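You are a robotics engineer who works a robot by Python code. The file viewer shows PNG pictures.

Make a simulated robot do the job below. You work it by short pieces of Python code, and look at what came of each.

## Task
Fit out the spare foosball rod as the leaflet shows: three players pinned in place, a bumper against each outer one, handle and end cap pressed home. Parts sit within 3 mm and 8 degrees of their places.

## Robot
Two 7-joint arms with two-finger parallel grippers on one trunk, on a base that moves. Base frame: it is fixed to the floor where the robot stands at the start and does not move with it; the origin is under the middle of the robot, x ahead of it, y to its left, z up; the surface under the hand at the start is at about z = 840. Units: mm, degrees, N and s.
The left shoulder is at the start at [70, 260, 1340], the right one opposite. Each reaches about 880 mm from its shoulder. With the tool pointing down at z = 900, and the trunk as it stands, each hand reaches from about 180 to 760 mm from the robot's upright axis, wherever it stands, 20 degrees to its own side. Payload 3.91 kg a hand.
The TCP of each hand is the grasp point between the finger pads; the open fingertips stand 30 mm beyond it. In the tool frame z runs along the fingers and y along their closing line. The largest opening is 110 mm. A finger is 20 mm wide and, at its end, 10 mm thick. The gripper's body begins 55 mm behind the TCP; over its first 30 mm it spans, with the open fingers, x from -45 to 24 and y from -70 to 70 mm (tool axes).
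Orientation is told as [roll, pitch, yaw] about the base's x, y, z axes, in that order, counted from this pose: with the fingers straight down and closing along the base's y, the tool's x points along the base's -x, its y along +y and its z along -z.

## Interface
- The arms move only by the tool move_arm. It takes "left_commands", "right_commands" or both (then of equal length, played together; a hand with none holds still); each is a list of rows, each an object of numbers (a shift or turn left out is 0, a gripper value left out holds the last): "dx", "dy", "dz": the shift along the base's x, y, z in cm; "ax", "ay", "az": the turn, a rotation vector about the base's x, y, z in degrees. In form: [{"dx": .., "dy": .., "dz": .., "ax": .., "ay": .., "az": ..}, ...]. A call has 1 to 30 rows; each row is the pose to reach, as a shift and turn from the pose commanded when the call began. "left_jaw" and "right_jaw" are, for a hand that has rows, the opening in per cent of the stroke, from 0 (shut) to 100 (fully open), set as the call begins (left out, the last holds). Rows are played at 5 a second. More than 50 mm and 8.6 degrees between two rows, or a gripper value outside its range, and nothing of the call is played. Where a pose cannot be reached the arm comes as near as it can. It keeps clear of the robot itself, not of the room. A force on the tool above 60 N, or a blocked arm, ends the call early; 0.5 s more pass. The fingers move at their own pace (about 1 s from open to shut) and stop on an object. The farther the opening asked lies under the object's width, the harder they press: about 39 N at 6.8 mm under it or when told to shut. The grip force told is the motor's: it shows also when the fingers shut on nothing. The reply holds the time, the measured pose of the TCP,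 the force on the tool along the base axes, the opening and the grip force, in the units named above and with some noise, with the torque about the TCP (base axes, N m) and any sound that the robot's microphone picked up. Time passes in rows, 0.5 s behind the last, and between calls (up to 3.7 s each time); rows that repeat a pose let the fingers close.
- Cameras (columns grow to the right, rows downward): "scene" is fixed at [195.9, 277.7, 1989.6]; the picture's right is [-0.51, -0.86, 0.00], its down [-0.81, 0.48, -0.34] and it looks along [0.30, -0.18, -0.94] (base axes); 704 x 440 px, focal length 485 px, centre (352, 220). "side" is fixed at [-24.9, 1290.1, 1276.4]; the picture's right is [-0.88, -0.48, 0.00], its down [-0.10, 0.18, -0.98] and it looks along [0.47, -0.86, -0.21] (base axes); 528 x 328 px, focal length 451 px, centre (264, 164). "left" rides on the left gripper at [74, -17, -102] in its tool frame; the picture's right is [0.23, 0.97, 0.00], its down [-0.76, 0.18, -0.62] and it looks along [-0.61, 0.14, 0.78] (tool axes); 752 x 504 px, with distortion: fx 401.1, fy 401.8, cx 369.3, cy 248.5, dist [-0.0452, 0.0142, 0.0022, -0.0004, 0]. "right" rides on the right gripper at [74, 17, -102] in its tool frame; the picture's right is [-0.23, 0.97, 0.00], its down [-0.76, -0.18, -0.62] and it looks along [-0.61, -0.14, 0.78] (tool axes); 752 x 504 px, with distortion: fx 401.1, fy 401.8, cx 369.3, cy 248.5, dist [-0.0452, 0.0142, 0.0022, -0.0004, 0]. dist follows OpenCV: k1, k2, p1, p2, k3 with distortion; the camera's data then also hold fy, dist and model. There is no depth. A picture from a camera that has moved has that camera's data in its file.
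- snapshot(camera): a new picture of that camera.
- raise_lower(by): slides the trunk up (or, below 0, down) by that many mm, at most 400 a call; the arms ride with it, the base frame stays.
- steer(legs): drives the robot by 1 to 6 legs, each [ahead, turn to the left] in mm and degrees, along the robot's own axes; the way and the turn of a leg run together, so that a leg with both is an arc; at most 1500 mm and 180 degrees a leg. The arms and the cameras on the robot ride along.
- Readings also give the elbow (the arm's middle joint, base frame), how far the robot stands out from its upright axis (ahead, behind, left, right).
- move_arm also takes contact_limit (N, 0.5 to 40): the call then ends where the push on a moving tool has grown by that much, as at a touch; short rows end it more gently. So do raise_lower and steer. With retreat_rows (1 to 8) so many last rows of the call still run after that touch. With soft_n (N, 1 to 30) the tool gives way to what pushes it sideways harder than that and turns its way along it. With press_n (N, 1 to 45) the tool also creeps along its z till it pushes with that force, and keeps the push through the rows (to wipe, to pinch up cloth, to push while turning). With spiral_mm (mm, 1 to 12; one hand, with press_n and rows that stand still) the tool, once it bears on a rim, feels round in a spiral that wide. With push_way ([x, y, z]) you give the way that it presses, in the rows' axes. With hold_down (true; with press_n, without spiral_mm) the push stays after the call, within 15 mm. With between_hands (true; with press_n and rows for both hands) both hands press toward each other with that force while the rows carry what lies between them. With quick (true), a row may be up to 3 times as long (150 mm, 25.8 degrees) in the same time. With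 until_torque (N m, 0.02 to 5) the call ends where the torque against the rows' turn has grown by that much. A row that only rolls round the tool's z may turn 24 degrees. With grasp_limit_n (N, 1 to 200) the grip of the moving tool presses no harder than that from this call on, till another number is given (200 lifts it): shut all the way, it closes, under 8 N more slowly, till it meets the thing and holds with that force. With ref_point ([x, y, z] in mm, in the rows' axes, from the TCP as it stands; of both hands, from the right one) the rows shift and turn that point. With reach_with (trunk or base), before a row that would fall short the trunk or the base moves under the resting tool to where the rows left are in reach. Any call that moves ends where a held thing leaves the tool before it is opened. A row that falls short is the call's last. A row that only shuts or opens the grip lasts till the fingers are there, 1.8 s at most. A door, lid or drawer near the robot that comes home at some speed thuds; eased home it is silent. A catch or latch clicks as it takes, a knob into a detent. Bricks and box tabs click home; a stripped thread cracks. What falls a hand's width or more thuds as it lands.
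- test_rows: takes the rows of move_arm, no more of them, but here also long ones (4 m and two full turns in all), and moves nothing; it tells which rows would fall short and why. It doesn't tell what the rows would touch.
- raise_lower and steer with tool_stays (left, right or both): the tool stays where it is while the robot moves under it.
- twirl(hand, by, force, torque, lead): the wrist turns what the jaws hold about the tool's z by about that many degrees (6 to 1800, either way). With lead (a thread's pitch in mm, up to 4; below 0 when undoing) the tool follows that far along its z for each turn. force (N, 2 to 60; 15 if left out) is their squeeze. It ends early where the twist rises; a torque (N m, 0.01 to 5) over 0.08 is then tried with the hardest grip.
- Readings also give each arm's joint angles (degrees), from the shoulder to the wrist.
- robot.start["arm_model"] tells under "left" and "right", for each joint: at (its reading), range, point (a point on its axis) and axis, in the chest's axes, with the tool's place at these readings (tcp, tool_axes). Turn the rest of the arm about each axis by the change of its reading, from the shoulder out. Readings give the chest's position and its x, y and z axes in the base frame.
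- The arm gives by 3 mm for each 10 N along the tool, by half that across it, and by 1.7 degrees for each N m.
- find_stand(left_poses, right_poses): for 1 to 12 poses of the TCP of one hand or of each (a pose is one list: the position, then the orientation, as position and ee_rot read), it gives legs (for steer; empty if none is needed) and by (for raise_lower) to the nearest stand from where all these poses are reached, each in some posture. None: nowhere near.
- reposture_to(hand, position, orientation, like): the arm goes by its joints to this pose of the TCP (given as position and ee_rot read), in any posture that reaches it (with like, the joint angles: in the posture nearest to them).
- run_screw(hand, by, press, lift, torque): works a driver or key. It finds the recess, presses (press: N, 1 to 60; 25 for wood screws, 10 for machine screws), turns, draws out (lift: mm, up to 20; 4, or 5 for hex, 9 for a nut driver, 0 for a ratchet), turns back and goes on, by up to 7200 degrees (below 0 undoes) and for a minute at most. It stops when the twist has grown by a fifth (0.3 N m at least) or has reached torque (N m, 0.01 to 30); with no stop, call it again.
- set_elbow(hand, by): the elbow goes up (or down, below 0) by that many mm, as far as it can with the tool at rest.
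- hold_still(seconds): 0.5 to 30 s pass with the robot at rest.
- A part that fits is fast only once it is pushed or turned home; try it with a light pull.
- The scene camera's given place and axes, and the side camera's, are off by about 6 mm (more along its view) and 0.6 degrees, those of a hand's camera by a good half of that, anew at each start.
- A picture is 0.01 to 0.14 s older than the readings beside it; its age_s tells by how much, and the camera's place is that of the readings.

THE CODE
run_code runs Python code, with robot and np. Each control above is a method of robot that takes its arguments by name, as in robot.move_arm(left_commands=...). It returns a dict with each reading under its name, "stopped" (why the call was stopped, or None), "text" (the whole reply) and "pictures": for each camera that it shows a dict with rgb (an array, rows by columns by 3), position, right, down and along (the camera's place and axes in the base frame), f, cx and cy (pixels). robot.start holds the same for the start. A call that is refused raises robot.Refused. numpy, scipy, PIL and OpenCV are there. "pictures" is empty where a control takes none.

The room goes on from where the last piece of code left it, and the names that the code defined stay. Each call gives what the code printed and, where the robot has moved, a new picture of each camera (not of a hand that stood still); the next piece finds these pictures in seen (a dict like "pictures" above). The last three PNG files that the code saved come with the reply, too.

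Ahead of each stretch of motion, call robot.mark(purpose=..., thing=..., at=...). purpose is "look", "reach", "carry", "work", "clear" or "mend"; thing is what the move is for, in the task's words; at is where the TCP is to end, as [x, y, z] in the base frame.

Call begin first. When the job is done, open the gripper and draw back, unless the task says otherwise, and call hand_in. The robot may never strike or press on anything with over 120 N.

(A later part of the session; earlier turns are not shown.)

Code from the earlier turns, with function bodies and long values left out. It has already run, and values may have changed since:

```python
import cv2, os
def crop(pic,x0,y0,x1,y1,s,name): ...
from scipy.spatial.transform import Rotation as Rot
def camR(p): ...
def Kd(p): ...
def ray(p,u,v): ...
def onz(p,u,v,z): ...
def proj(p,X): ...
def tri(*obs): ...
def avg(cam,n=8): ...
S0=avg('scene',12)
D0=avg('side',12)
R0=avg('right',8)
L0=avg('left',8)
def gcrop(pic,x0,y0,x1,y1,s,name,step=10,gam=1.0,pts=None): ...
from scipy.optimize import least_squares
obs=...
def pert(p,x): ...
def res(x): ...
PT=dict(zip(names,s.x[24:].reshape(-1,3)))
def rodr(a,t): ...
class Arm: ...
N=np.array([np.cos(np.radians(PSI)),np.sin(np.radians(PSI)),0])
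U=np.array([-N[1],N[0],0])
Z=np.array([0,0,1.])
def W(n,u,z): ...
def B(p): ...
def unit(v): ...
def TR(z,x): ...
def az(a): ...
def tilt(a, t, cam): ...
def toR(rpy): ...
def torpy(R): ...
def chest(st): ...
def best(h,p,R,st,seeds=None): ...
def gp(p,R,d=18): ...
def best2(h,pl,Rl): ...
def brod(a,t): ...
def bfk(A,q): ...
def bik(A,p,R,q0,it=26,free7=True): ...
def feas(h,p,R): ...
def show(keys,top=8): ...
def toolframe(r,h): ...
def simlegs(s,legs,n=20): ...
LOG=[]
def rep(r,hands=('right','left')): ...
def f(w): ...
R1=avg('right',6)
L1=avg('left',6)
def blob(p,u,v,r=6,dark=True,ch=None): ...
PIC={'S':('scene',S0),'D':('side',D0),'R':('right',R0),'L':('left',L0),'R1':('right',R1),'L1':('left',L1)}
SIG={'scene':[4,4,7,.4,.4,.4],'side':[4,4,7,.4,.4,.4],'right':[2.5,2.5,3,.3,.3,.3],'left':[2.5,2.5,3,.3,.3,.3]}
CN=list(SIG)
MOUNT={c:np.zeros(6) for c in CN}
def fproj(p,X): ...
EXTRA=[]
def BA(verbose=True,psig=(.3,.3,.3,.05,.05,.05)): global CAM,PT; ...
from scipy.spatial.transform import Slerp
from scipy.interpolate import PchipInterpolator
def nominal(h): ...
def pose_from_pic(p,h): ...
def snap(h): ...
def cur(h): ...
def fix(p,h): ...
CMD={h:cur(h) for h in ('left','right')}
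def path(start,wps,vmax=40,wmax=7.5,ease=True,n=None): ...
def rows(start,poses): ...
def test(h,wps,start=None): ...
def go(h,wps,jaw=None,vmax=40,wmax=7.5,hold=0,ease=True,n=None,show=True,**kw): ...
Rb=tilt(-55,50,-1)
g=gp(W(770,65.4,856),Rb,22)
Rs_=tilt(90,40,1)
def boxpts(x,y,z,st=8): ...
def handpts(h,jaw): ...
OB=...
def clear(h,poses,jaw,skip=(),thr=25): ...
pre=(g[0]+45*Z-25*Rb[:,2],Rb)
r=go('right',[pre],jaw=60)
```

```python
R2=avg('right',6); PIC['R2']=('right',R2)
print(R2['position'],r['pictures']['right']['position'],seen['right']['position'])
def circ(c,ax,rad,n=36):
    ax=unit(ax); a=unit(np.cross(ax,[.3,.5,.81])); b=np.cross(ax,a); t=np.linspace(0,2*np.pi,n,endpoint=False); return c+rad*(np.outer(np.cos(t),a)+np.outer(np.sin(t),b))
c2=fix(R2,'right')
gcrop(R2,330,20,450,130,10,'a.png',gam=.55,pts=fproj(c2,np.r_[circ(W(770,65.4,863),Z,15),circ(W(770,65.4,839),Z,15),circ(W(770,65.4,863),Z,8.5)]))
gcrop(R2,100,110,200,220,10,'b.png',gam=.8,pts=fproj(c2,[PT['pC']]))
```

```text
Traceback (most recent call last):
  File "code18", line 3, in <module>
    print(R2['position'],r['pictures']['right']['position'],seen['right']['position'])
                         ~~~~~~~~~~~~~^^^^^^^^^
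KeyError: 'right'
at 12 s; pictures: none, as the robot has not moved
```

```python
print(R2['position'],seen['right']['position'],list(r['pictures']),B(cur('right')[0]),B(CMD['right'][0]))
def circ(c,ax,rad,n=36):
    ax=unit(ax); a=unit(np.cross(ax,[.3,.5,.81])); b=np.cross(ax,a); t=np.linspace(0,2*np.pi,n,endpoint=False); return c+rad*(np.outer(np.cos(t),a)+np.outer(np.sin(t),b))
c2=fix(R2,'right')
gcrop(R2,330,20,450,130,10,'a.png',gam=.55,pts=fproj(c2,np.r_[circ(W(770,65.4,863),Z,15),circ(W(770,65.4,839),Z,15),circ(W(770,65.4,863),Z,8.5)]))
gcrop(R2,100,110,200,220,10,'b.png',gam=.8,pts=fproj(c2,[PT['pC']]))
```

```text
[719.1 -55.2 941.5] [719.1 -55.2 941.5] [] [749.2  95.8 932.7] [749.3  94.9 931.2]
at 12 s; pictures: a.png, b.png
```

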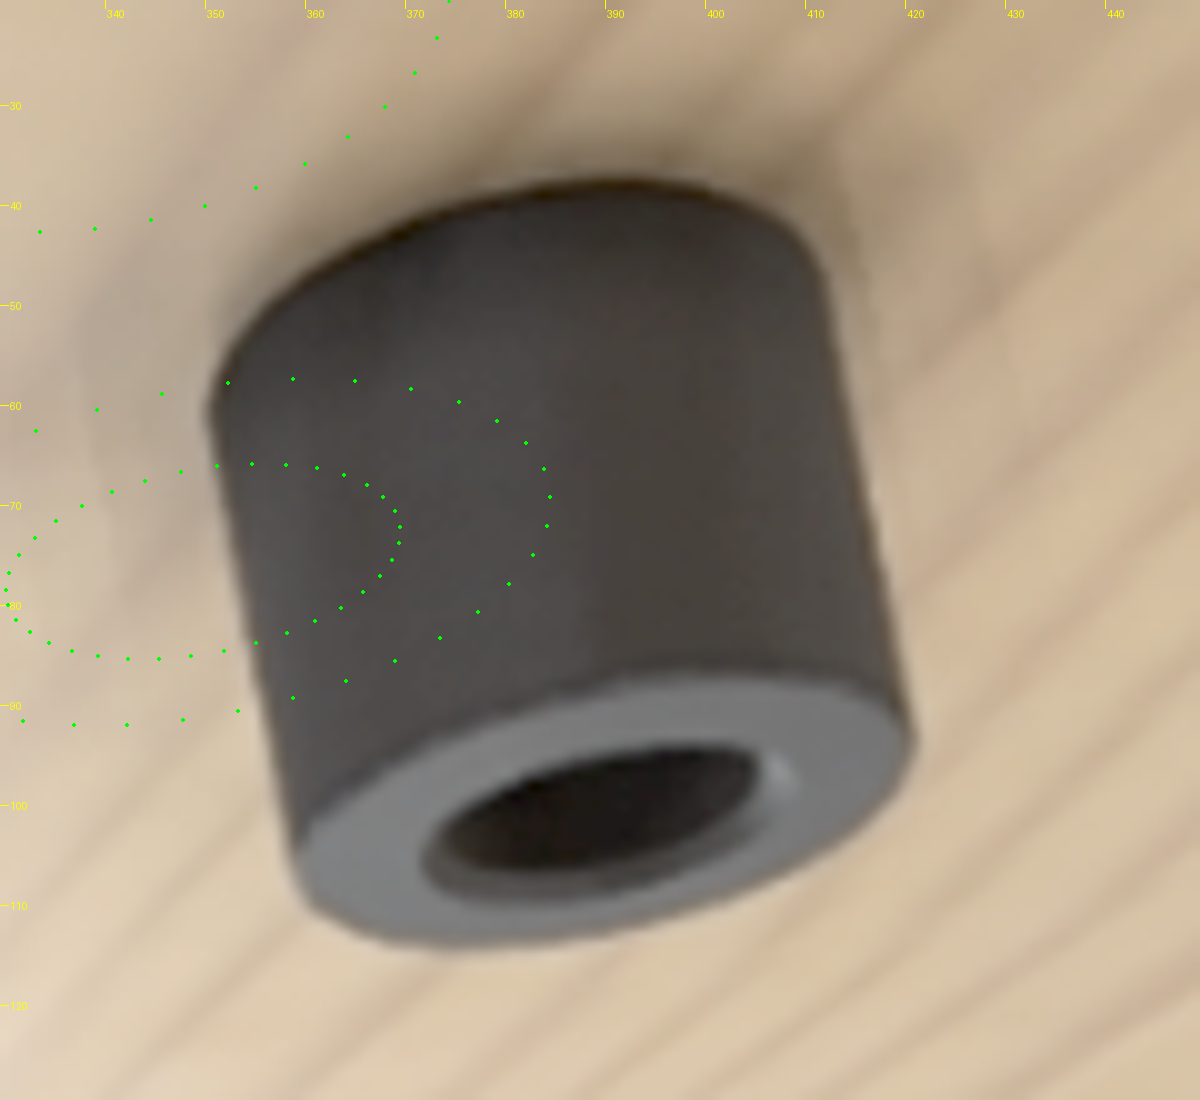

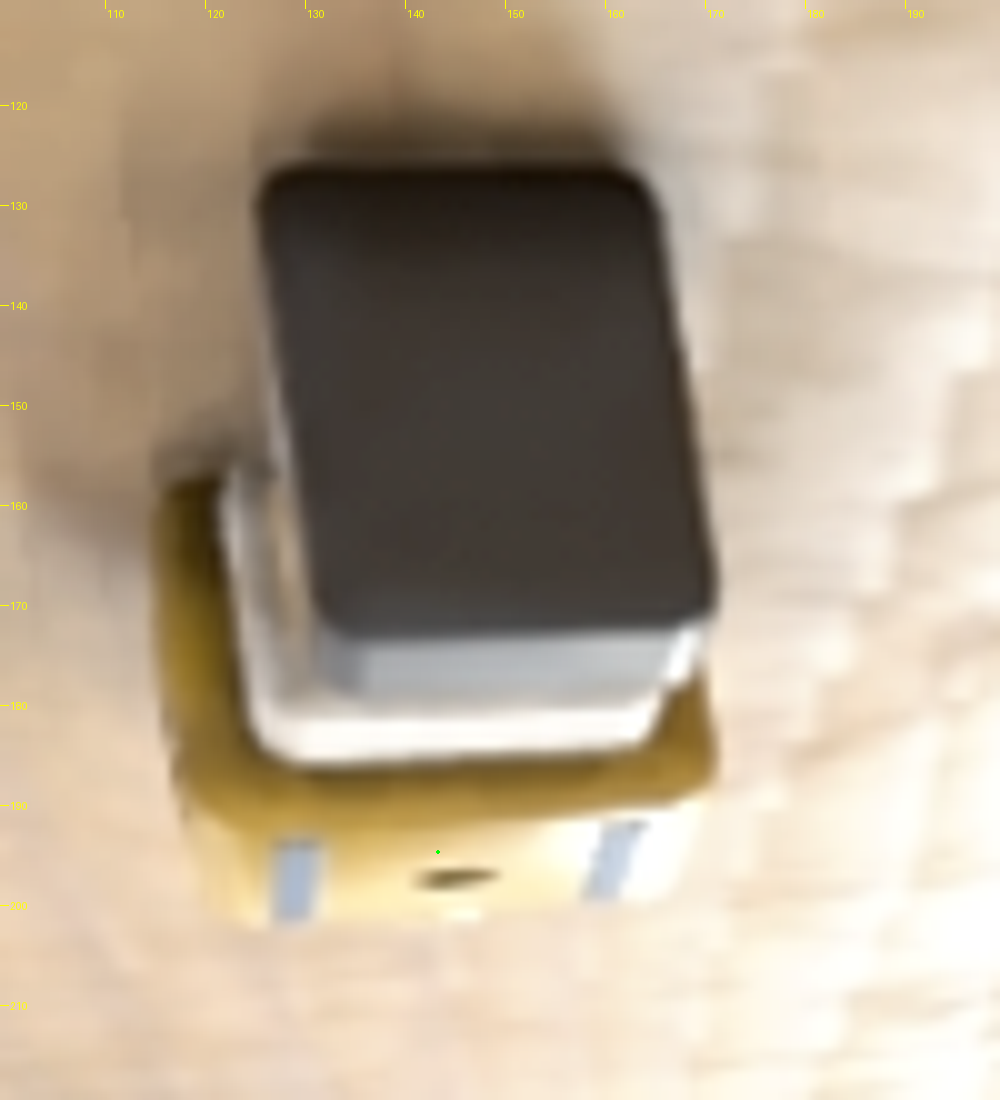

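```python
c1=fix(R1,'right')
X,e=tri((c1,321,239),(c2,390,101)); print(B(X),e)
X,e=tri((CAM['S'],413.5,110),(c2,390,101)); print(B(X),e)
print(fproj(c1,W(770,65.4,863)),fproj(c2,W(770,65.4,863)),proj(c2,W(770,65.4,863)),B(PT['b2']))
print(B(onz(c2,390,101,863)),B(onz(c1,321,239,863)),B(onz(CAM['S'],413.5,110,863)))
print(B(c2['position']),B(c1['position']))
S1=avg('scene',4);D1=avg('side',6)
gcrop(D1,230,130,340,210,12,'a.png',gam=.7)
gcrop(D0,230,130,340,210,12,'b.png',gam=.7)
```

```text
[770.2  74.1 874.8] [11.0, 11.0]
[772.6  72.3 874.3] [9.8, 9.8]
[320.8 241.6] [349.8  76.1] [349.8  76.1] [769.9  65.4 857.8]
[802.8  42.9 863. ] [765.9  67.4 863. ] [768.8  67.  863. ]
[690.1 211.6 942.1] [ 467.1  238.5 1306.4]
at 12 s; pictures: a.png, b.png
```

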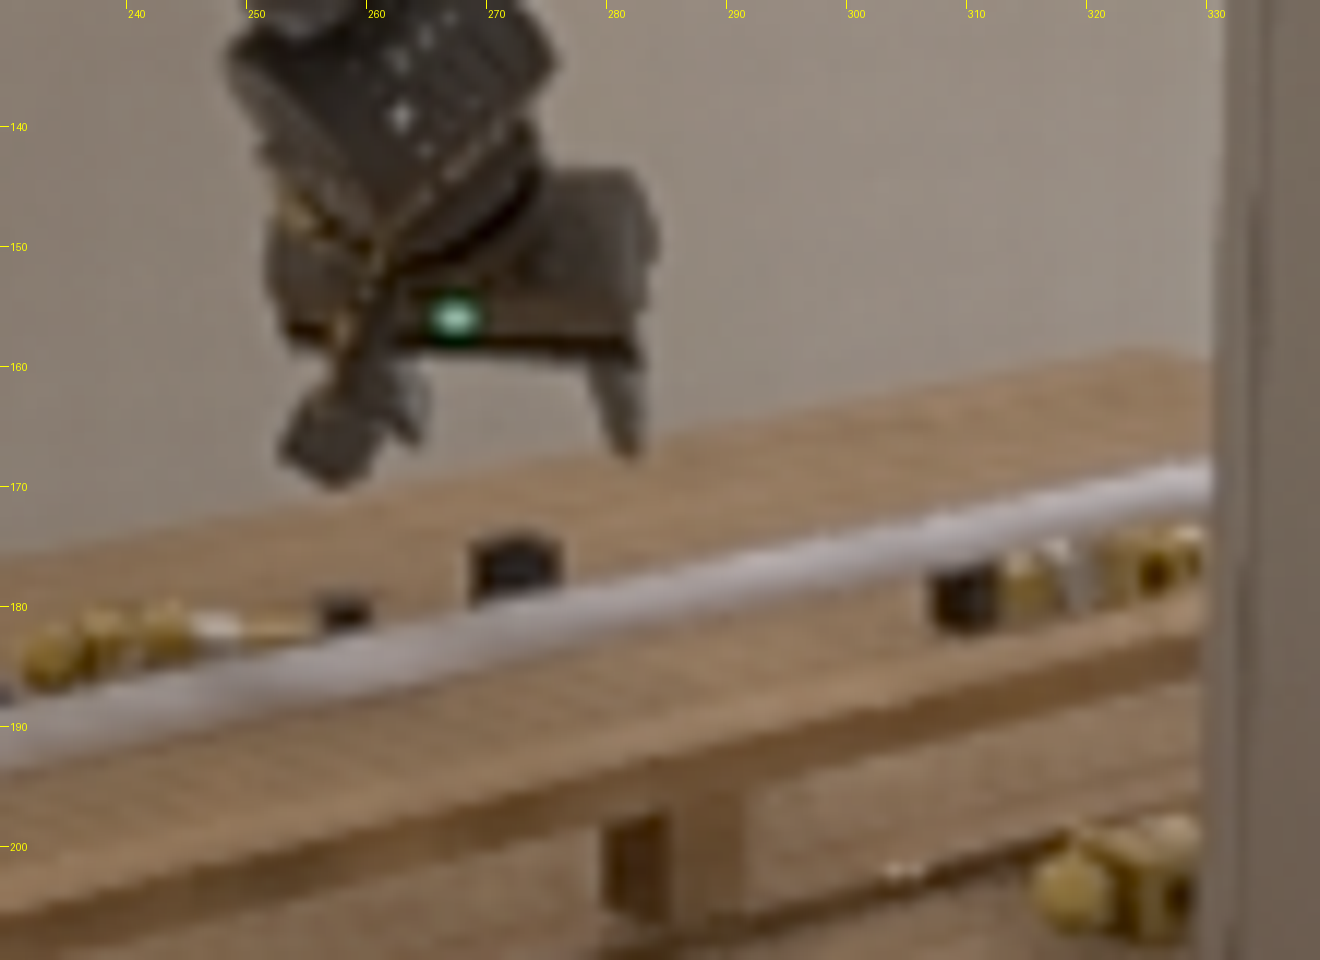

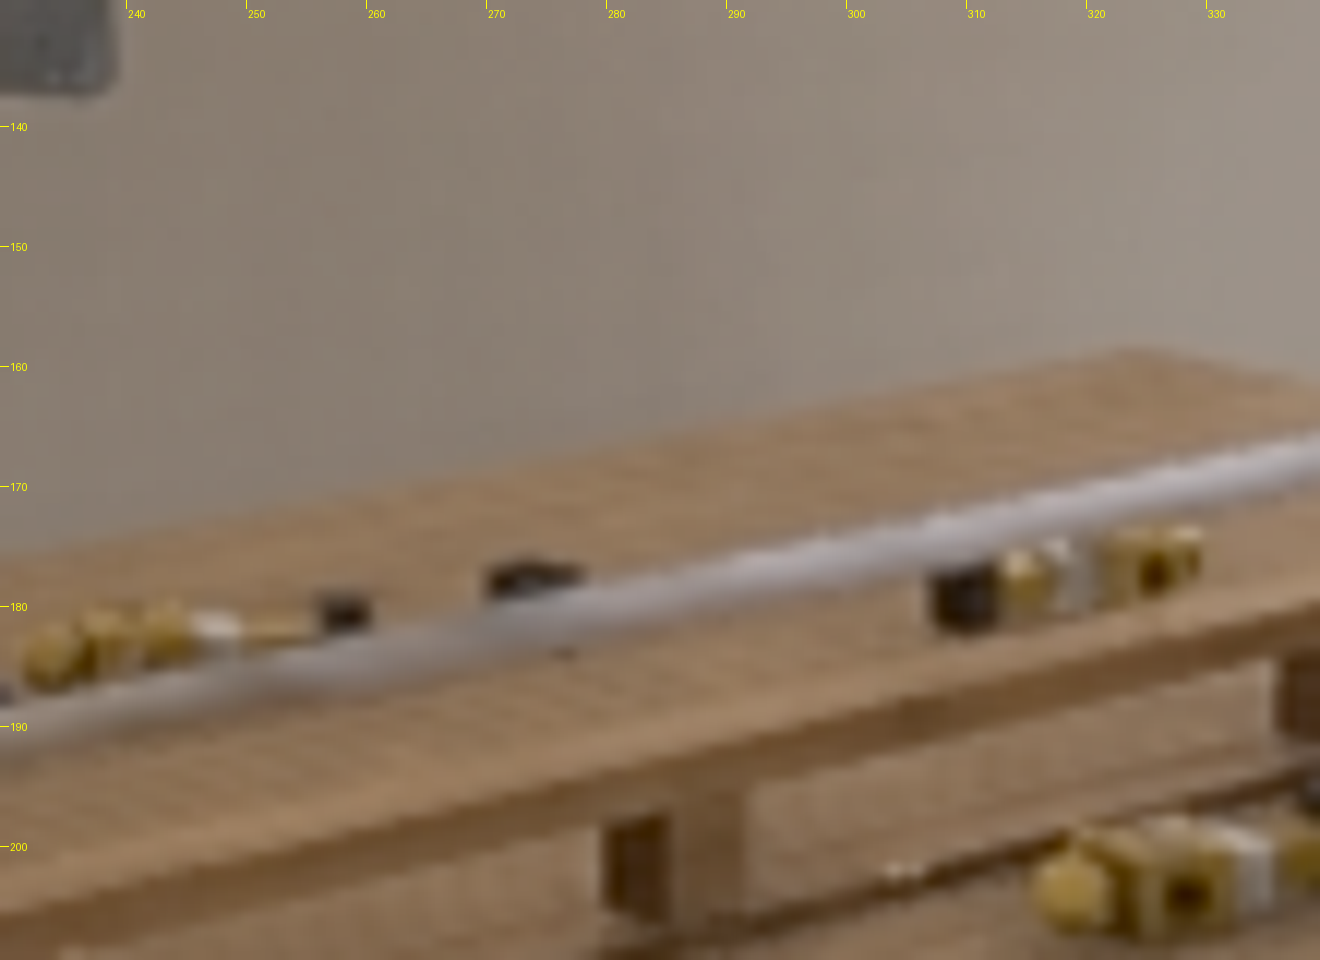

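```python
from scipy.spatial import ConvexHull
def contour(p,seed,box,thr=None,fn=lambda a:a[...,0],dark=True,s=4,step=6):
    x0,y0,x1,y1=box; g=fn(p['rgb'].astype(np.float32))[y0:y1,x0:x1].astype(np.float32); g=cv2.resize(g,None,fx=s,fy=s,interpolation=cv2.INTER_CUBIC)
    if thr is None: thr=(np.percentile(g,15)+np.percentile(g,85))/2
    m=((g<thr) if dark else (g>thr)).astype(np.uint8); n,lab=cv2.connectedComponents(m); l=lab[int((seed[1]-y0+.5)*s),int((seed[0]-x0+.5)*s)]
    c=max(cv2.findContours((lab==l).astype(np.uint8),cv2.RETR_EXTERNAL,cv2.CHAIN_APPROX_NONE)[0],key=len)[:,0].astype(float)
    c=c+.5*(c-c.mean(0))/np.linalg.norm(c-c.mean(0),axis=1)[:,None]
    return ((c+.5)/s-.5+[x0,y0])[::step]
def hulld(uv,pts):
    E=ConvexHull(uv).equations; return (pts@E[:,:2].T+E[:,2]).max(1)
def cyl(c,ax,r,h,ch=0.8):
    ax=unit(ax); return np.r_[circ(c,ax,r-ch,48),circ(c+ax*ch,ax,r,48),circ(c+ax*(h-ch),ax,r,48),circ(c+ax*h,ax,r-ch,48)]
k2=contour(R2,(385,60),(335,25,440,125),thr=95); k1=contour(R1,(321,226),(300,210,345,258),thr=105)
obs['pC']['R2']=(145.2,197.4); obs['b2'].pop('D'); obs['pB'].pop('S')
BA(verbose=['pC','h3','h2','h1','tip'])
c1,c2=CAM['R1'],CAM['R2']
for zt in (838,839,840,841):
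    def f(x): return np.r_[hulld(fproj(c2,cyl(W(x[0],x[1],zt),Z,x[4],x[5])),k2),hulld(fproj(c1,cyl(W(x[2],x[3],zt),Z,x[4],x[5])),k1)]
    s=least_squares(f,[803,43,767,66,15,24],loss='soft_l1',f_scale=.3); print(zt,np.round(s.x,2).tolist(),round(s.cost,2))
gcrop(R2,330,20,450,130,8,'a.png',gam=.55,pts=k2); gcrop(R1,300,210,345,258,16,'b.png',gam=.55,pts=k1)
```

```text
{'scene': [-7.86, -0.65, 6.38, 0.19, 0.54, -0.1], 'side': [3.39, 1.34, -4.71, 0.29, -0.26, -0.14], 'right': [0.9, 0.45, -4.42, 0.27, 0.01, 0.06], 'left': [-1.87, 0.23, 0.49, 0.03, -0.08, 0.09]} cost 15.1
pose corr {}
h3 [577.3  86.9 917.9] {'S': [-0.1, -0.3], 'R': [-0.1, 0.1], 'R1': [0.0, -0.2]}
pC [ 681.5 -117.5  867.2] {'S': [-0.2, -0.0], 'R': [-0.1, 0.1], 'R1': [-0.0, -0.0], 'R2': [-0.0, -0.0]}
h1 [577.5 467.4 916.3] {'S': [-0.0, 0.1], 'R': [-0.0, 0.1]}
h2 [577.7 277.5 916.3] {'S': [0.0, 0.0], 'R1': [0.0, 0.0]}
tip [ 578.2 -158.1  903.7] {'D': [-0.3, 0.1], 'R1': [-0.1, -0.0]}
838 [799.58, 47.03, 765.94, 67.83, 16.04, 27.39] 35.06
839 [798.52, 48.62, 765.41, 68.11, 15.9, 27.13] 36.32
840 [797.46, 50.21, 764.81, 68.4, 15.75, 26.86] 37.7
841 [796.4, 51.8, 764.14, 68.72, 15.6, 26.6] 39.19
at 12 s; pictures: a.png, b.png
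```

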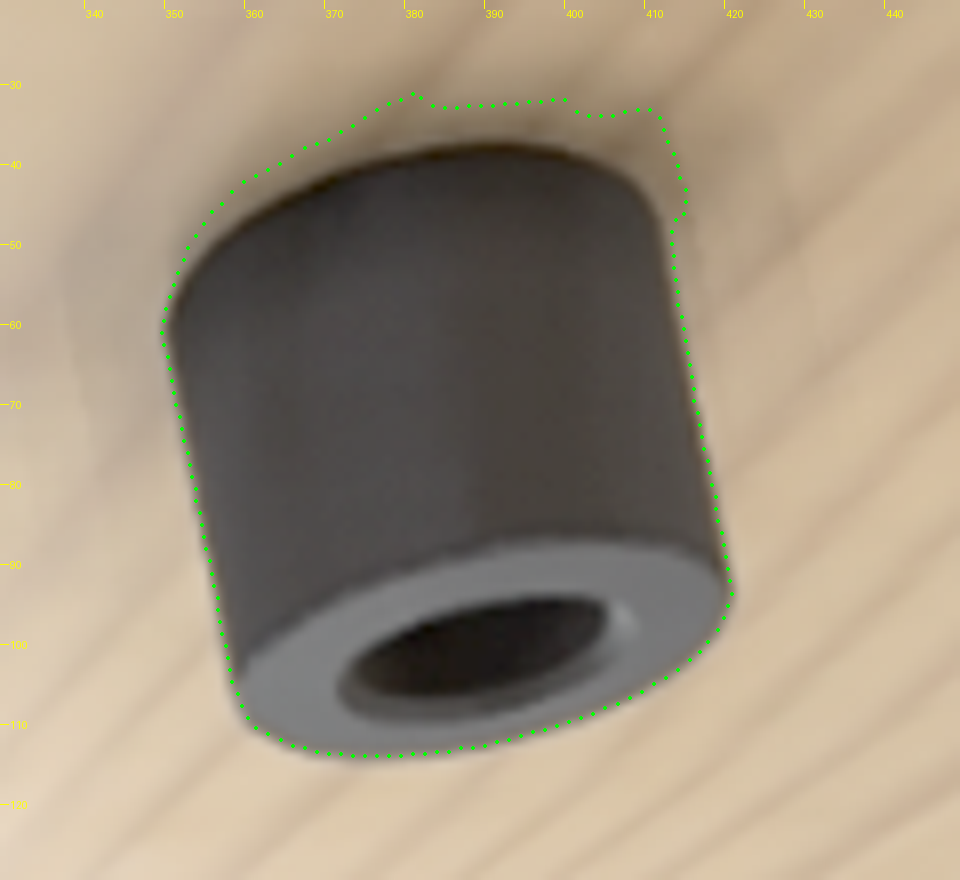

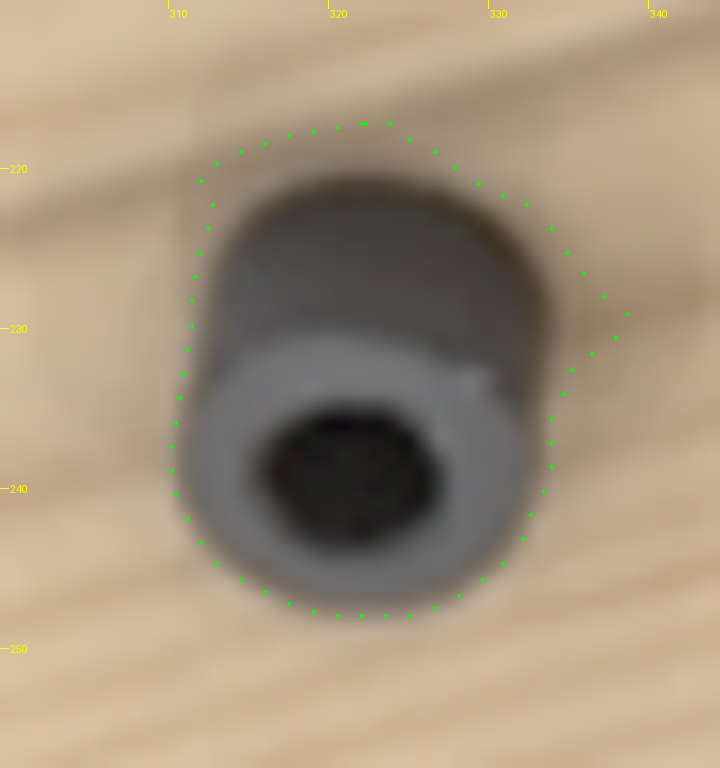

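```python
from scipy.ndimage import map_coordinates, gaussian_filter, gaussian_filter1d
def edges(p,pts,nrm,rng_=4,fn=None,pol=0,minq=2):
    a=p['rgb'].astype(float); chs=[a[...,i] for i in range(3)] if fn is None else [fn(a)]
    ts=np.arange(-rng_-1,rng_+1.01,.25); tg=np.c_[-nrm[:,1],nrm[:,0]]; D=[]
    for g in chs:
        prof=0
        for o in (-1,0,1):
            Q=pts[:,None]+ts[None,:,None]*nrm[:,None]+o*tg[:,None]; prof=prof+map_coordinates(g,[Q[...,1],Q[...,0]],order=3,mode='nearest')/3
        D.append(gaussian_filter1d(prof,2,axis=1,order=1,mode='nearest')*4)
    D=np.array(D); M=np.sqrt((D**2).mean(0)) if pol==0 else pol*D.mean(0)
    i=M[:,4:-4].argmax(1)+4; k=np.arange(len(pts)); y0,y1,y2=M[k,i-1],M[k,i],M[k,i+1]
    t=ts[i]+.25*np.clip(.5*(y0-y2)/np.minimum(-1e-6,y0-2*y1+y2),-1,1); ok=(y1>minq)&(i>4)&(i<len(ts)-5)
    return pts+t[:,None]*nrm,ok
def hullsamp(uv,step=2):
    H=ConvexHull(uv); V=uv[H.vertices]; V=np.r_[V,V[:1]]; s=np.r_[0,np.cumsum(np.linalg.norm(np.diff(V,axis=0),axis=1))]; t=np.arange(0,s[-1],step)
    P=np.c_[np.interp(t,s,V[:,0]),np.interp(t,s,V[:,1])]; E=H.equations; return P,E[(P@E[:,:2].T+E[:,2]).argmax(1),:2]
def fithull(items,x0,rngs=(5,3,2),prior=None,**kw):
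    # items: list of (camera, fn(x)->3D points, keep(uv)->mask or None)
    x=np.array(x0,float)
    for rg in rngs:
        E=[]
        for c,fn,keep in items:
            P,nn=hullsamp(fproj(c,fn(x))); e,ok=edges(c,P,nn,rg,**kw)
            if keep is not None: ok&=keep(e)
            E.append(e[ok])
        f=lambda x: np.concatenate([hulld(fproj(c,fn(x)),e) for (c,fn,_),e in zip(items,E)]+([prior(x)] if prior else []))
        s=least_squares(f,x,loss='cauchy',f_scale=.4,diff_step=None,x_scale=1.0); x=s.x
    return x,E,float(np.median(np.abs(s.fun)))
FING={'right':[((10,-54.95,30),(224,196)),((-10,-54.95,30),(244.7,234.3)),((10,54.95,30),(515.3,133.5)),((-10,54.95,30),(515.5,183.5))]}
def fingcon(h):
    m,Rm=nominal(h); base=dict(position=m,right=Rm[0],down=Rm[1],along=Rm[2],f=401.1,fy=401.8,cx=369.3,cy=248.5,dist=R0['dist']); i=CN.index(h)
    P=np.array([a for a,b in FING[h]],float)*[.96,1,1]-[0,0,.4]; uv=np.array([b for a,b in FING[h]])
    return lambda x,cs,X:(fproj(pert(base,x[6*i:6*i+6]),P)-uv)/1.2
EXTRA[:]=[fingcon('right')]
obs['knot']={'S':(403.7,90,1),'R1':(348.5,270,1),'R2':(502,33,3)}
BA(verbose=['pC','h3','h2','h1','tip','knot','pA','lfBR','baseRn'])
c1,c2=CAM['R1'],CAM['R2']
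for zt in (838,840,842):
    x,E,m=fithull([(c2,lambda x:cyl(W(x[0],x[1],zt),Z,x[4],x[5]),None),(c1,lambda x:cyl(W(x[2],x[3],zt),Z,x[4],x[5]),None)],[800,46,766,67,15,25],pol=1); print(zt,np.round(x,2).tolist(),m)
gcrop(R2,330,20,450,130,8,'a.png',gam=.55,pts=E[0]); gcrop(R1,300,210,345,258,16,'b.png',gam=.55,pts=E[1])
```

```text
{'scene': [-5.91, -0.04, 9.09, 0.12, 0.62, -0.12], 'side': [3.57, 1.34, -3.29, 0.35, -0.23, -0.14], 'right': [0.81, -1.41, -1.97, 0.5, 0.05, 0.06], 'left': [-2.85, 0.16, 1.61, 0.02, -0.08, 0.09]} cost 17.8
pose corr {}
baseRn [499.1 -84.9 837.7] {'R': [-0.0, -0.0], 'D': [-0.1, -0.0]}
pA [433.7 145.4 864. ] {'S': [-0.0, -0.3], 'R': [0.0, -0.1]}
h3 [578.5  86.5 916.5] {'S': [-0.1, -0.2], 'R': [-0.1, 0.1], 'R1': [0.0, -0.2]}
pC [ 682.4 -117.4  866.8] {'S': [-0.1, -0.1], 'R': [-0.0, 0.2], 'R1': [-0.1, -0.0], 'R2': [-0.1, -0.1]}
h1 [578.9 466.7 914.8] {'S': [-0.0, 0.1], 'R': [-0.0, 0.1]}
lfBR [690.4 349.3 835.8] {'S': [0.1, 0.4], 'D': [0.1, 0.1], 'R1': [0.1, 0.2]}
h2 [579.  276.7 914.7] {'S': [0.1, 0.1], 'R1': [0.0, 0.0]}
tip [ 579.7 -159.1  901.5] {'D': [-0.2, 0.1], 'R1': [-0.1, -0.0]}
knot [854.7  73.6 838.8] {'S': [-0.2, -0.6], 'R1': [0.3, 0.0], 'R2': [-1.7, -0.2]}
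838 [801.78, 42.69, 769.11, 66.17, 16.14, 25.72] 0.1507266785399679
840 [799.6, 45.97, 767.82, 66.84, 15.84, 25.22] 0.11351116252775739
842 [797.43, 49.25, 766.63, 67.51, 15.55, 24.72] 0.10622884877545857
at 12 s; pictures: a.png, b.png
```

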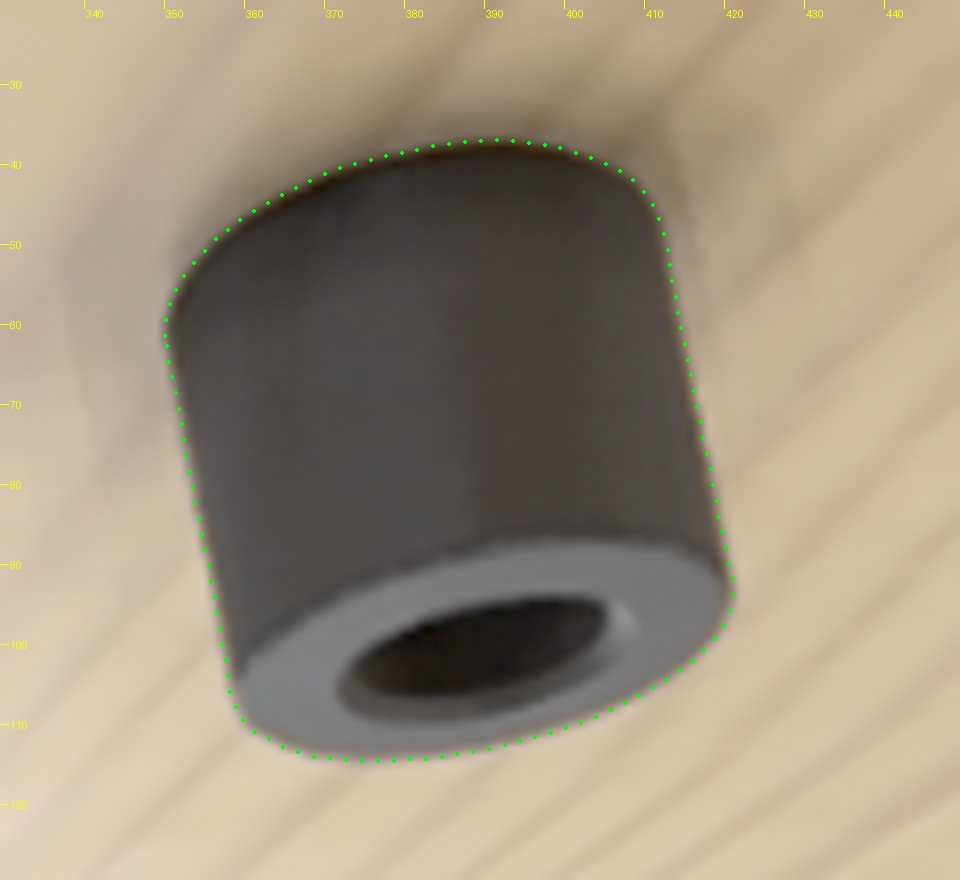

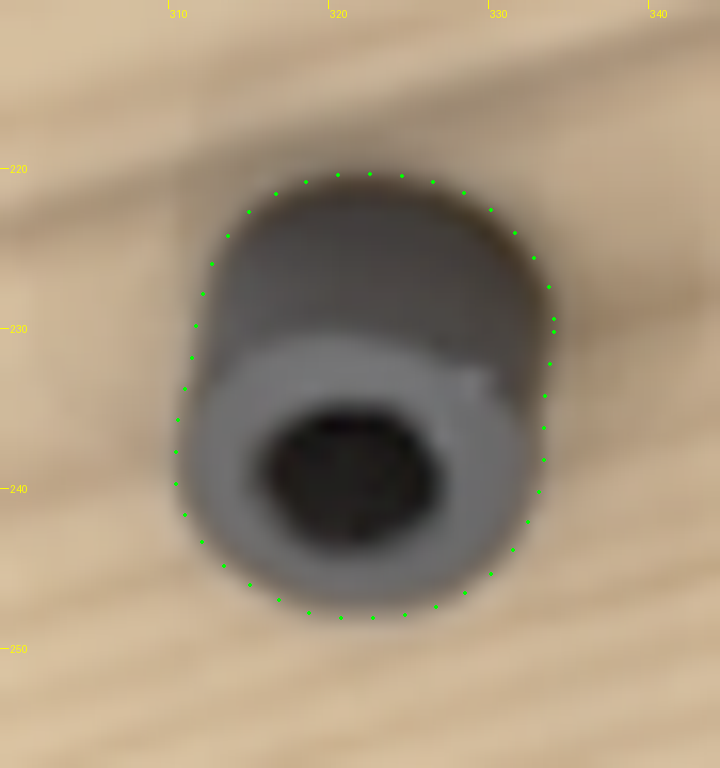

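```python
OB['b2']=((783,815),(31,63),(839,865))
g=gp(W(799,47,857.5),Rb,22)
wp=[(g[0]+25*Z-12*Rb[:,2],Rb),g]
clear('right',path(CMD['right'],wp,vmax=10),60)
robot.mark(purpose='reach',thing='first bumper',at=g[0].tolist())
r=go('right',wp,vmax=25)
R3=avg('right',4); PIC['R3']=('right',R3); c3=fix(R3,'right')
x,E,m=fithull([(c3,lambda x:cyl(W(x[0],x[1],x[2]),Z,x[3],x[4]),None),(c2,lambda x:cyl(W(x[0],x[1],x[2]),Z,x[3],x[4]),None)],[799,47,840.5,15.7,25],rngs=(8,4,2),pol=1); print(np.round(x,2).tolist(),m)
gcrop(R3,280,120,480,290,5,'a.png',gam=.55,pts=E[0])
```

```text
near: {('finger', 'b2'): (7.6, 7), ('cam', 'B'): (0.0, 8), ('finger', 'table'): (5.7, 9), ('body', 'B'): (16.6, 9), ('finger', 'B'): (24.8, 9), ('cam', 'table'): (24.4, 9)} of 10
t 13.9 stopped: None
  right nuz [788.1  60.7 871.3] rpy [-0.1, -50.1, -75.9] F [ 0.3  0.1 -0.7] T [0.01, 0.01, -0.02] open 60.3 grip 0.0 q [66.9, -1.9, -136.3, 46.2, -61.7, -36.2, -153.0]
  extra {"right joints allow a turn about the tool's z of": [360.0, -20.0]}
  text ["right joints allow a turn about the tool's z of: [360.0, -20.0]"]
  cam-pose [789.   59.8 872.3] err [-0.3 -1.   0.6] [-0.1, -0.1, 0.27]
[796.86, 50.09, 842.54, 15.49, 24.52] 0.16508381624775126
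at 14 s; pictures: scene, right, side, a.png
```

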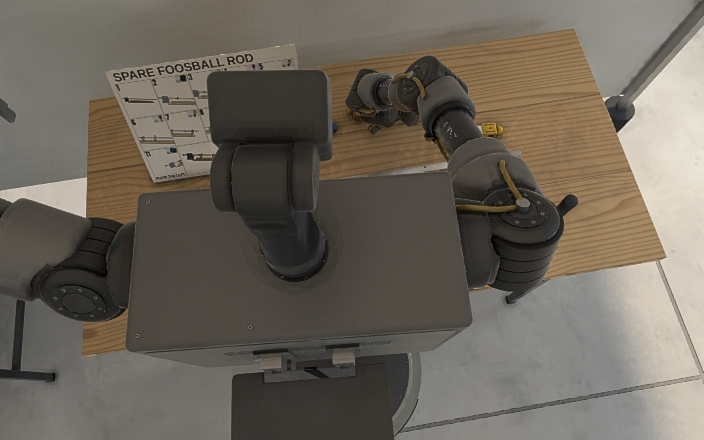

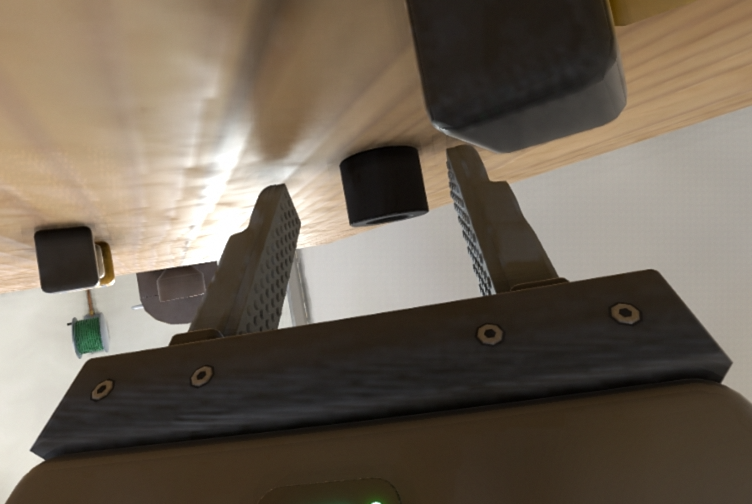

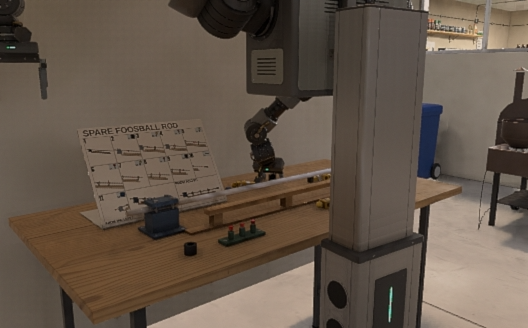

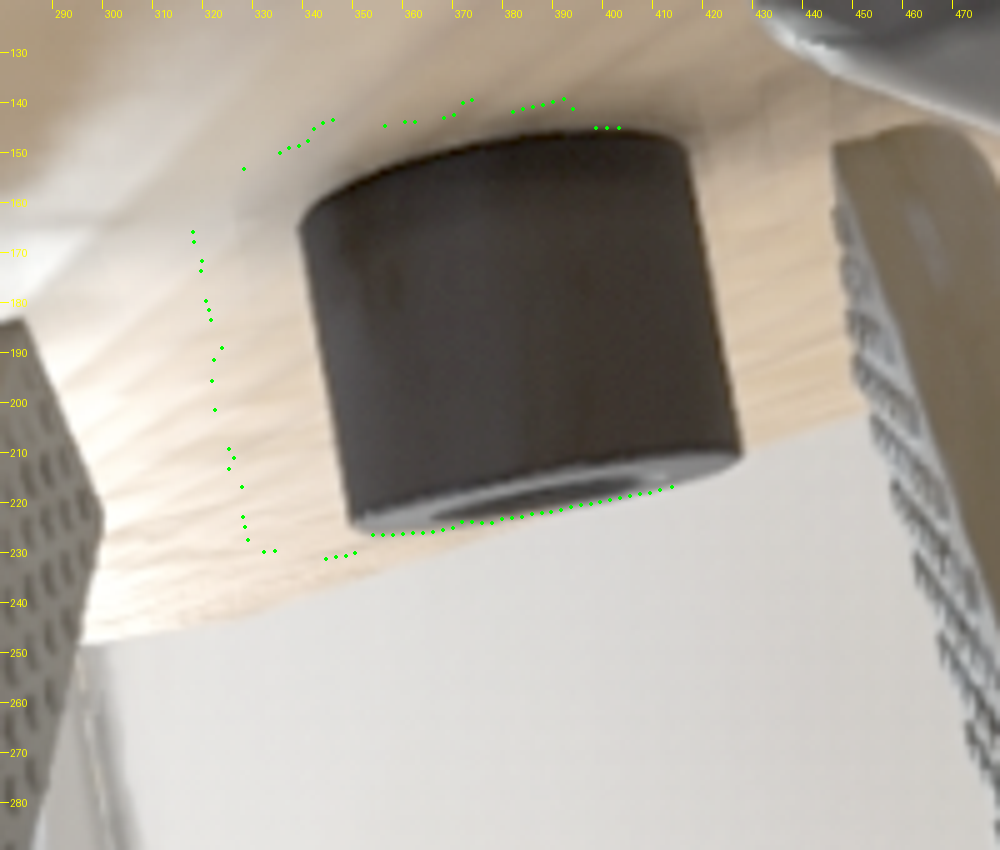

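```python
x0=B(onz(c3,389,218,865.5)); print(x0)
def ini(c,u,v,wpx,dia):
    o,d=ray(c,u,v); return o+d*dia*c['f']/wpx/(d@c['along'])
x0=B(ini(c3,384,186,79.5,31.4)); print(x0)
for rr in (15.0,15.5,16):
    x,E,m=fithull([(c3,lambda x:cyl(W(x[0],x[1],x[2]),Z,rr,x[3]),None)],[x0[0],x0[1],x0[2]-12.5,25],rngs=(8,4,2),pol=1); print(rr,np.round(x,2).tolist(),m)
    x2,E2,m=fithull([(c2,lambda x:cyl(W(x[0],x[1],x[2]),Z,rr,x[3]),None)],[799,47,840.5,25],rngs=(4,2),pol=1); print('   R2',np.round(x2,2).tolist(),m)
gcrop(R3,280,120,480,290,5,'a.png',gam=.55,pts=E[0])
D2=avg('side',6); gcrop(D2,220,130,330,210,12,'b.png',gam=.7)
print([ (np.abs(snap('right')['rgb'].astype(float)-R3['rgb'])[140:230,335:430].mean().round(2)) for i in range(3)])
```

```text
[808.8  41.4 865.5]
[810.7  38.8 852.4]
15.0 [806.41, 45.34, 842.66, 23.64] 0.08745691416413592
   R2 [793.69, 54.89, 845.41, 23.9] 0.12138677419252986
15.5 [808.96, 41.02, 841.43, 24.41] 0.08475675254655357
   R2 [797.15, 49.68, 842.25, 24.67] 0.1129855539316793
16 [811.5, 36.7, 840.19, 25.19] 0.08441669406121832
   R2 [800.6, 44.47, 839.1, 25.44] 0.10765613337321156
[np.float64(5.5), np.float64(1.65), np.float64(6.5)]
at 14 s; pictures: a.png, b.png
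```

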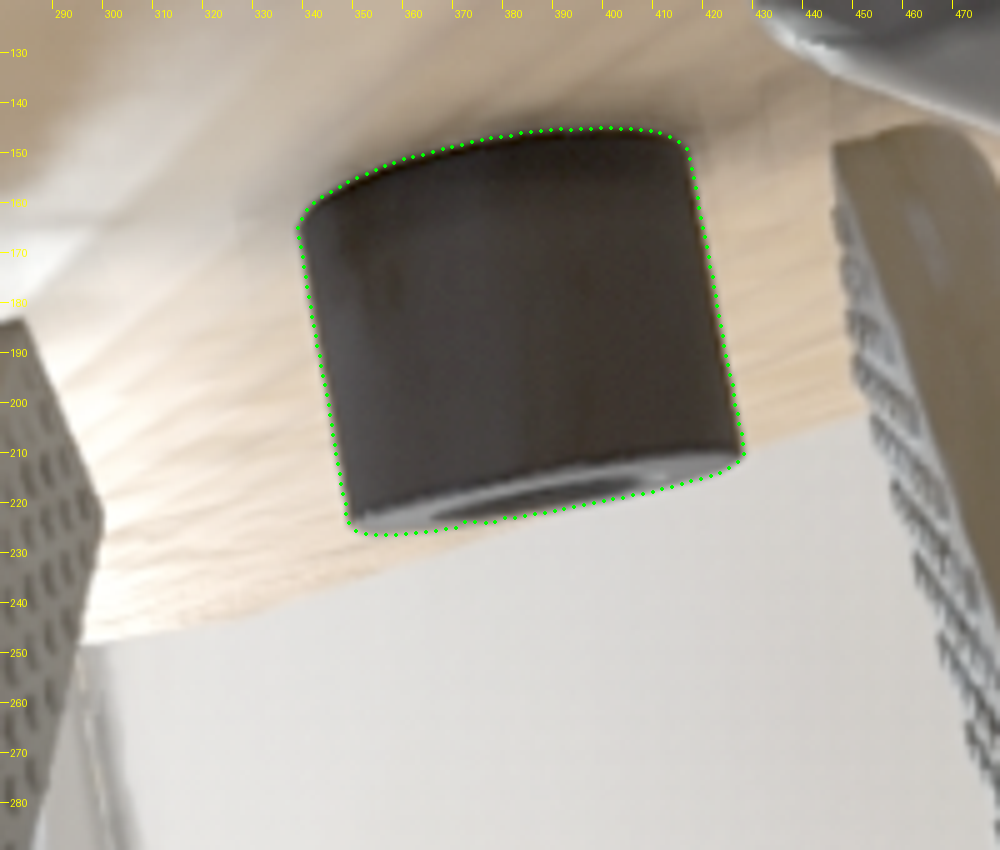

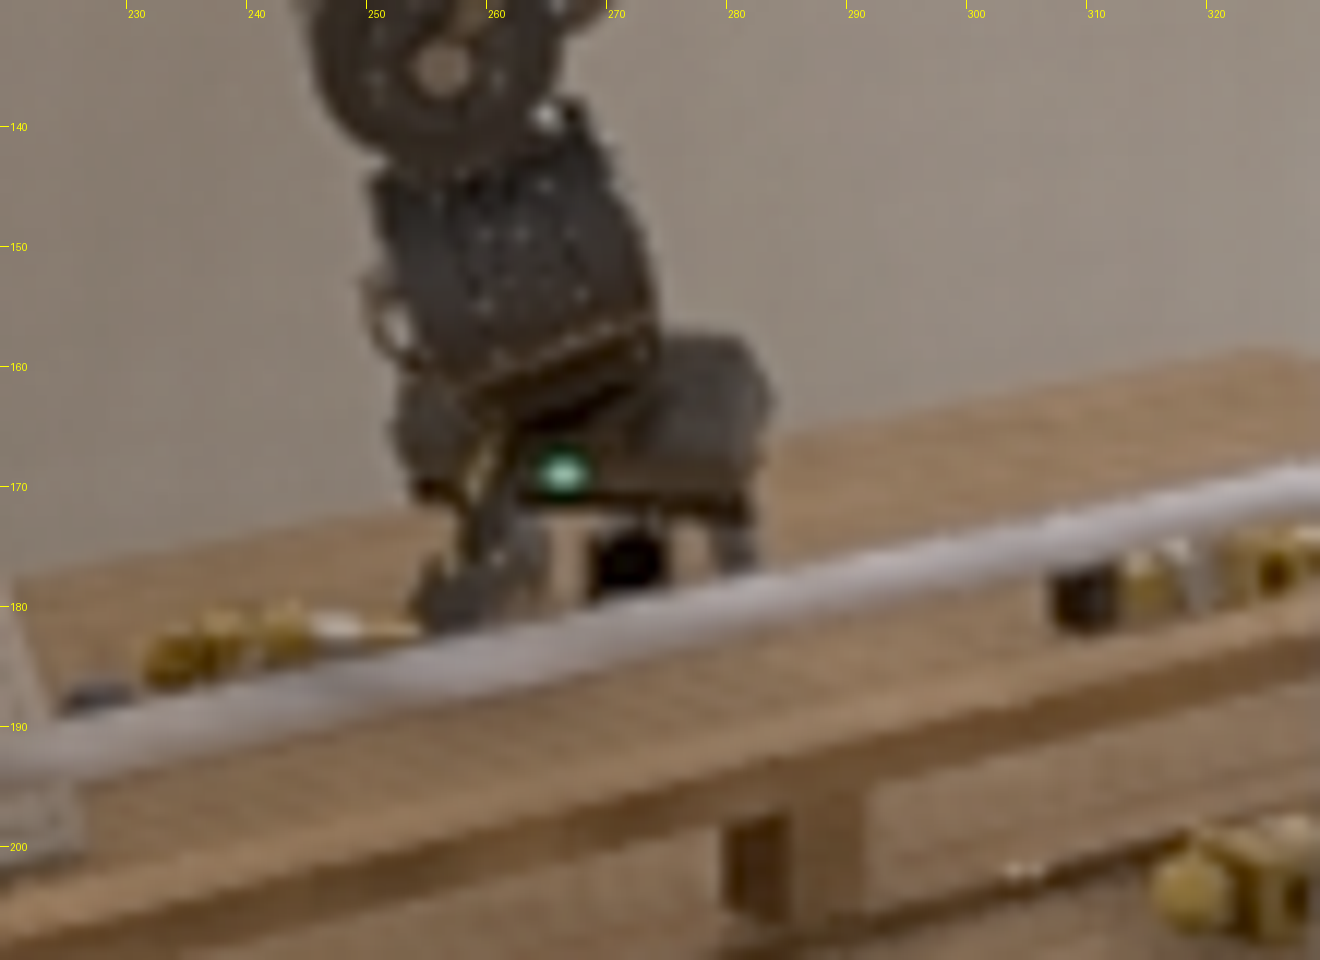

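```python
ZT=840.5
for uv in [(370.5,230),(381.5,230.5),(383,218.5),(372,218)]: print(B(onz(c1,*uv,870)))
print(B(c3['position']))
OB['b2']=((795,826),(23,54),(839,865)); OB['B']=((765,820),(165,240),(839,868)); OB['Bf']=((744,772),(137,165),(839,872))
Rb=tilt(-38,50,-1); g=gp(W(810.5,38.4,857),Rb,22)
ps=path(CMD['right'],[g],vmax=10,wmax=4); clear('right',ps,60); test('right',[g])
```

```text
[770.3 137.5 870. ]
[775.8 151.3 870. ]
[757.7 159.  870. ]
[752.4 145.6 870. ]
[730.1 174.8 879.9]
near: {('finger', 'table'): (5.2, 4), ('finger', 'b2'): (5.0, 0), ('body', 'Bf'): (23.1, 0), ('cam', 'table'): (23.9, 4), ('cam', 'B'): (19.3, 0), ('cam', 'Bf'): (9.0, 1)} of 5
every row is in reach
at 14 s; pictures: scene, side
```

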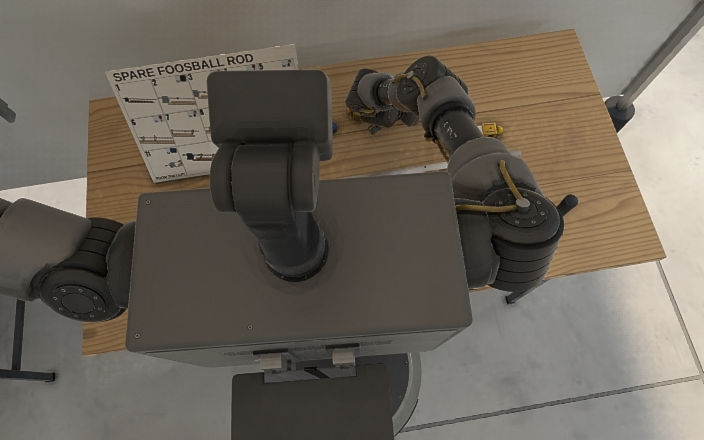

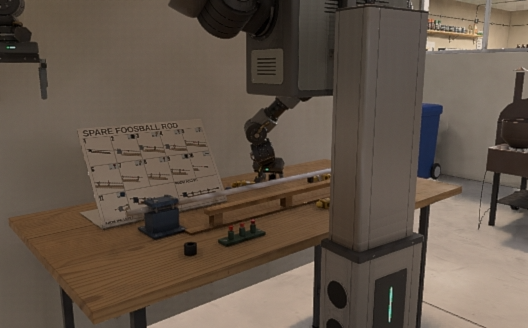

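```python
robot.mark(purpose='reach',thing='first bumper',at=g[0].tolist())
r=go('right',[g],vmax=10,wmax=5)
R4=avg('right',4); PIC['R4']=('right',R4); c4=fix(R4,'right')
x,E,m=fithull([(c4,lambda x:cyl(W(x[0],x[1],x[2]),Z,15.8,25),None)],[810.5,38.4,ZT],rngs=(12,6,3,2),pol=1); print(np.round(x,2).tolist(),m,len(E[0]))
gcrop(R4,280,120,480,290,5,'a.png',gam=.55,pts=E[0])
t,R=cur('right'); print('in tool',R.T@(W(x[0],x[1],x[2]+12.5)-t))
```

```text
t 15.3 stopped: None
  right nuz [797.   47.  869.8] rpy [-0.2, -50.0, -58.9] F [-0.7 -0.3  0. ] T [-0.01, 0.04, 0.0] open 60.3 grip 0.0 q [72.0, 5.3, -143.4, 62.6, -45.5, -43.9, -164.0]
  extra {"right joints allow a turn about the tool's z of": [360.0, -10.0]}
  text ["right joints allow a turn about the tool's z of: [360.0, -10.0]"]
  cam-pose [797.2  47.5 870.8] err [-0.  -1.3 -0.4] [-0.16, -0.04, 0.09]
[811.28, 39.8, 840.13] 0.16849682643902497 159
in tool [ 3.8  2.6 23.8]
at 15 s; pictures: scene, right, side, a.png
```

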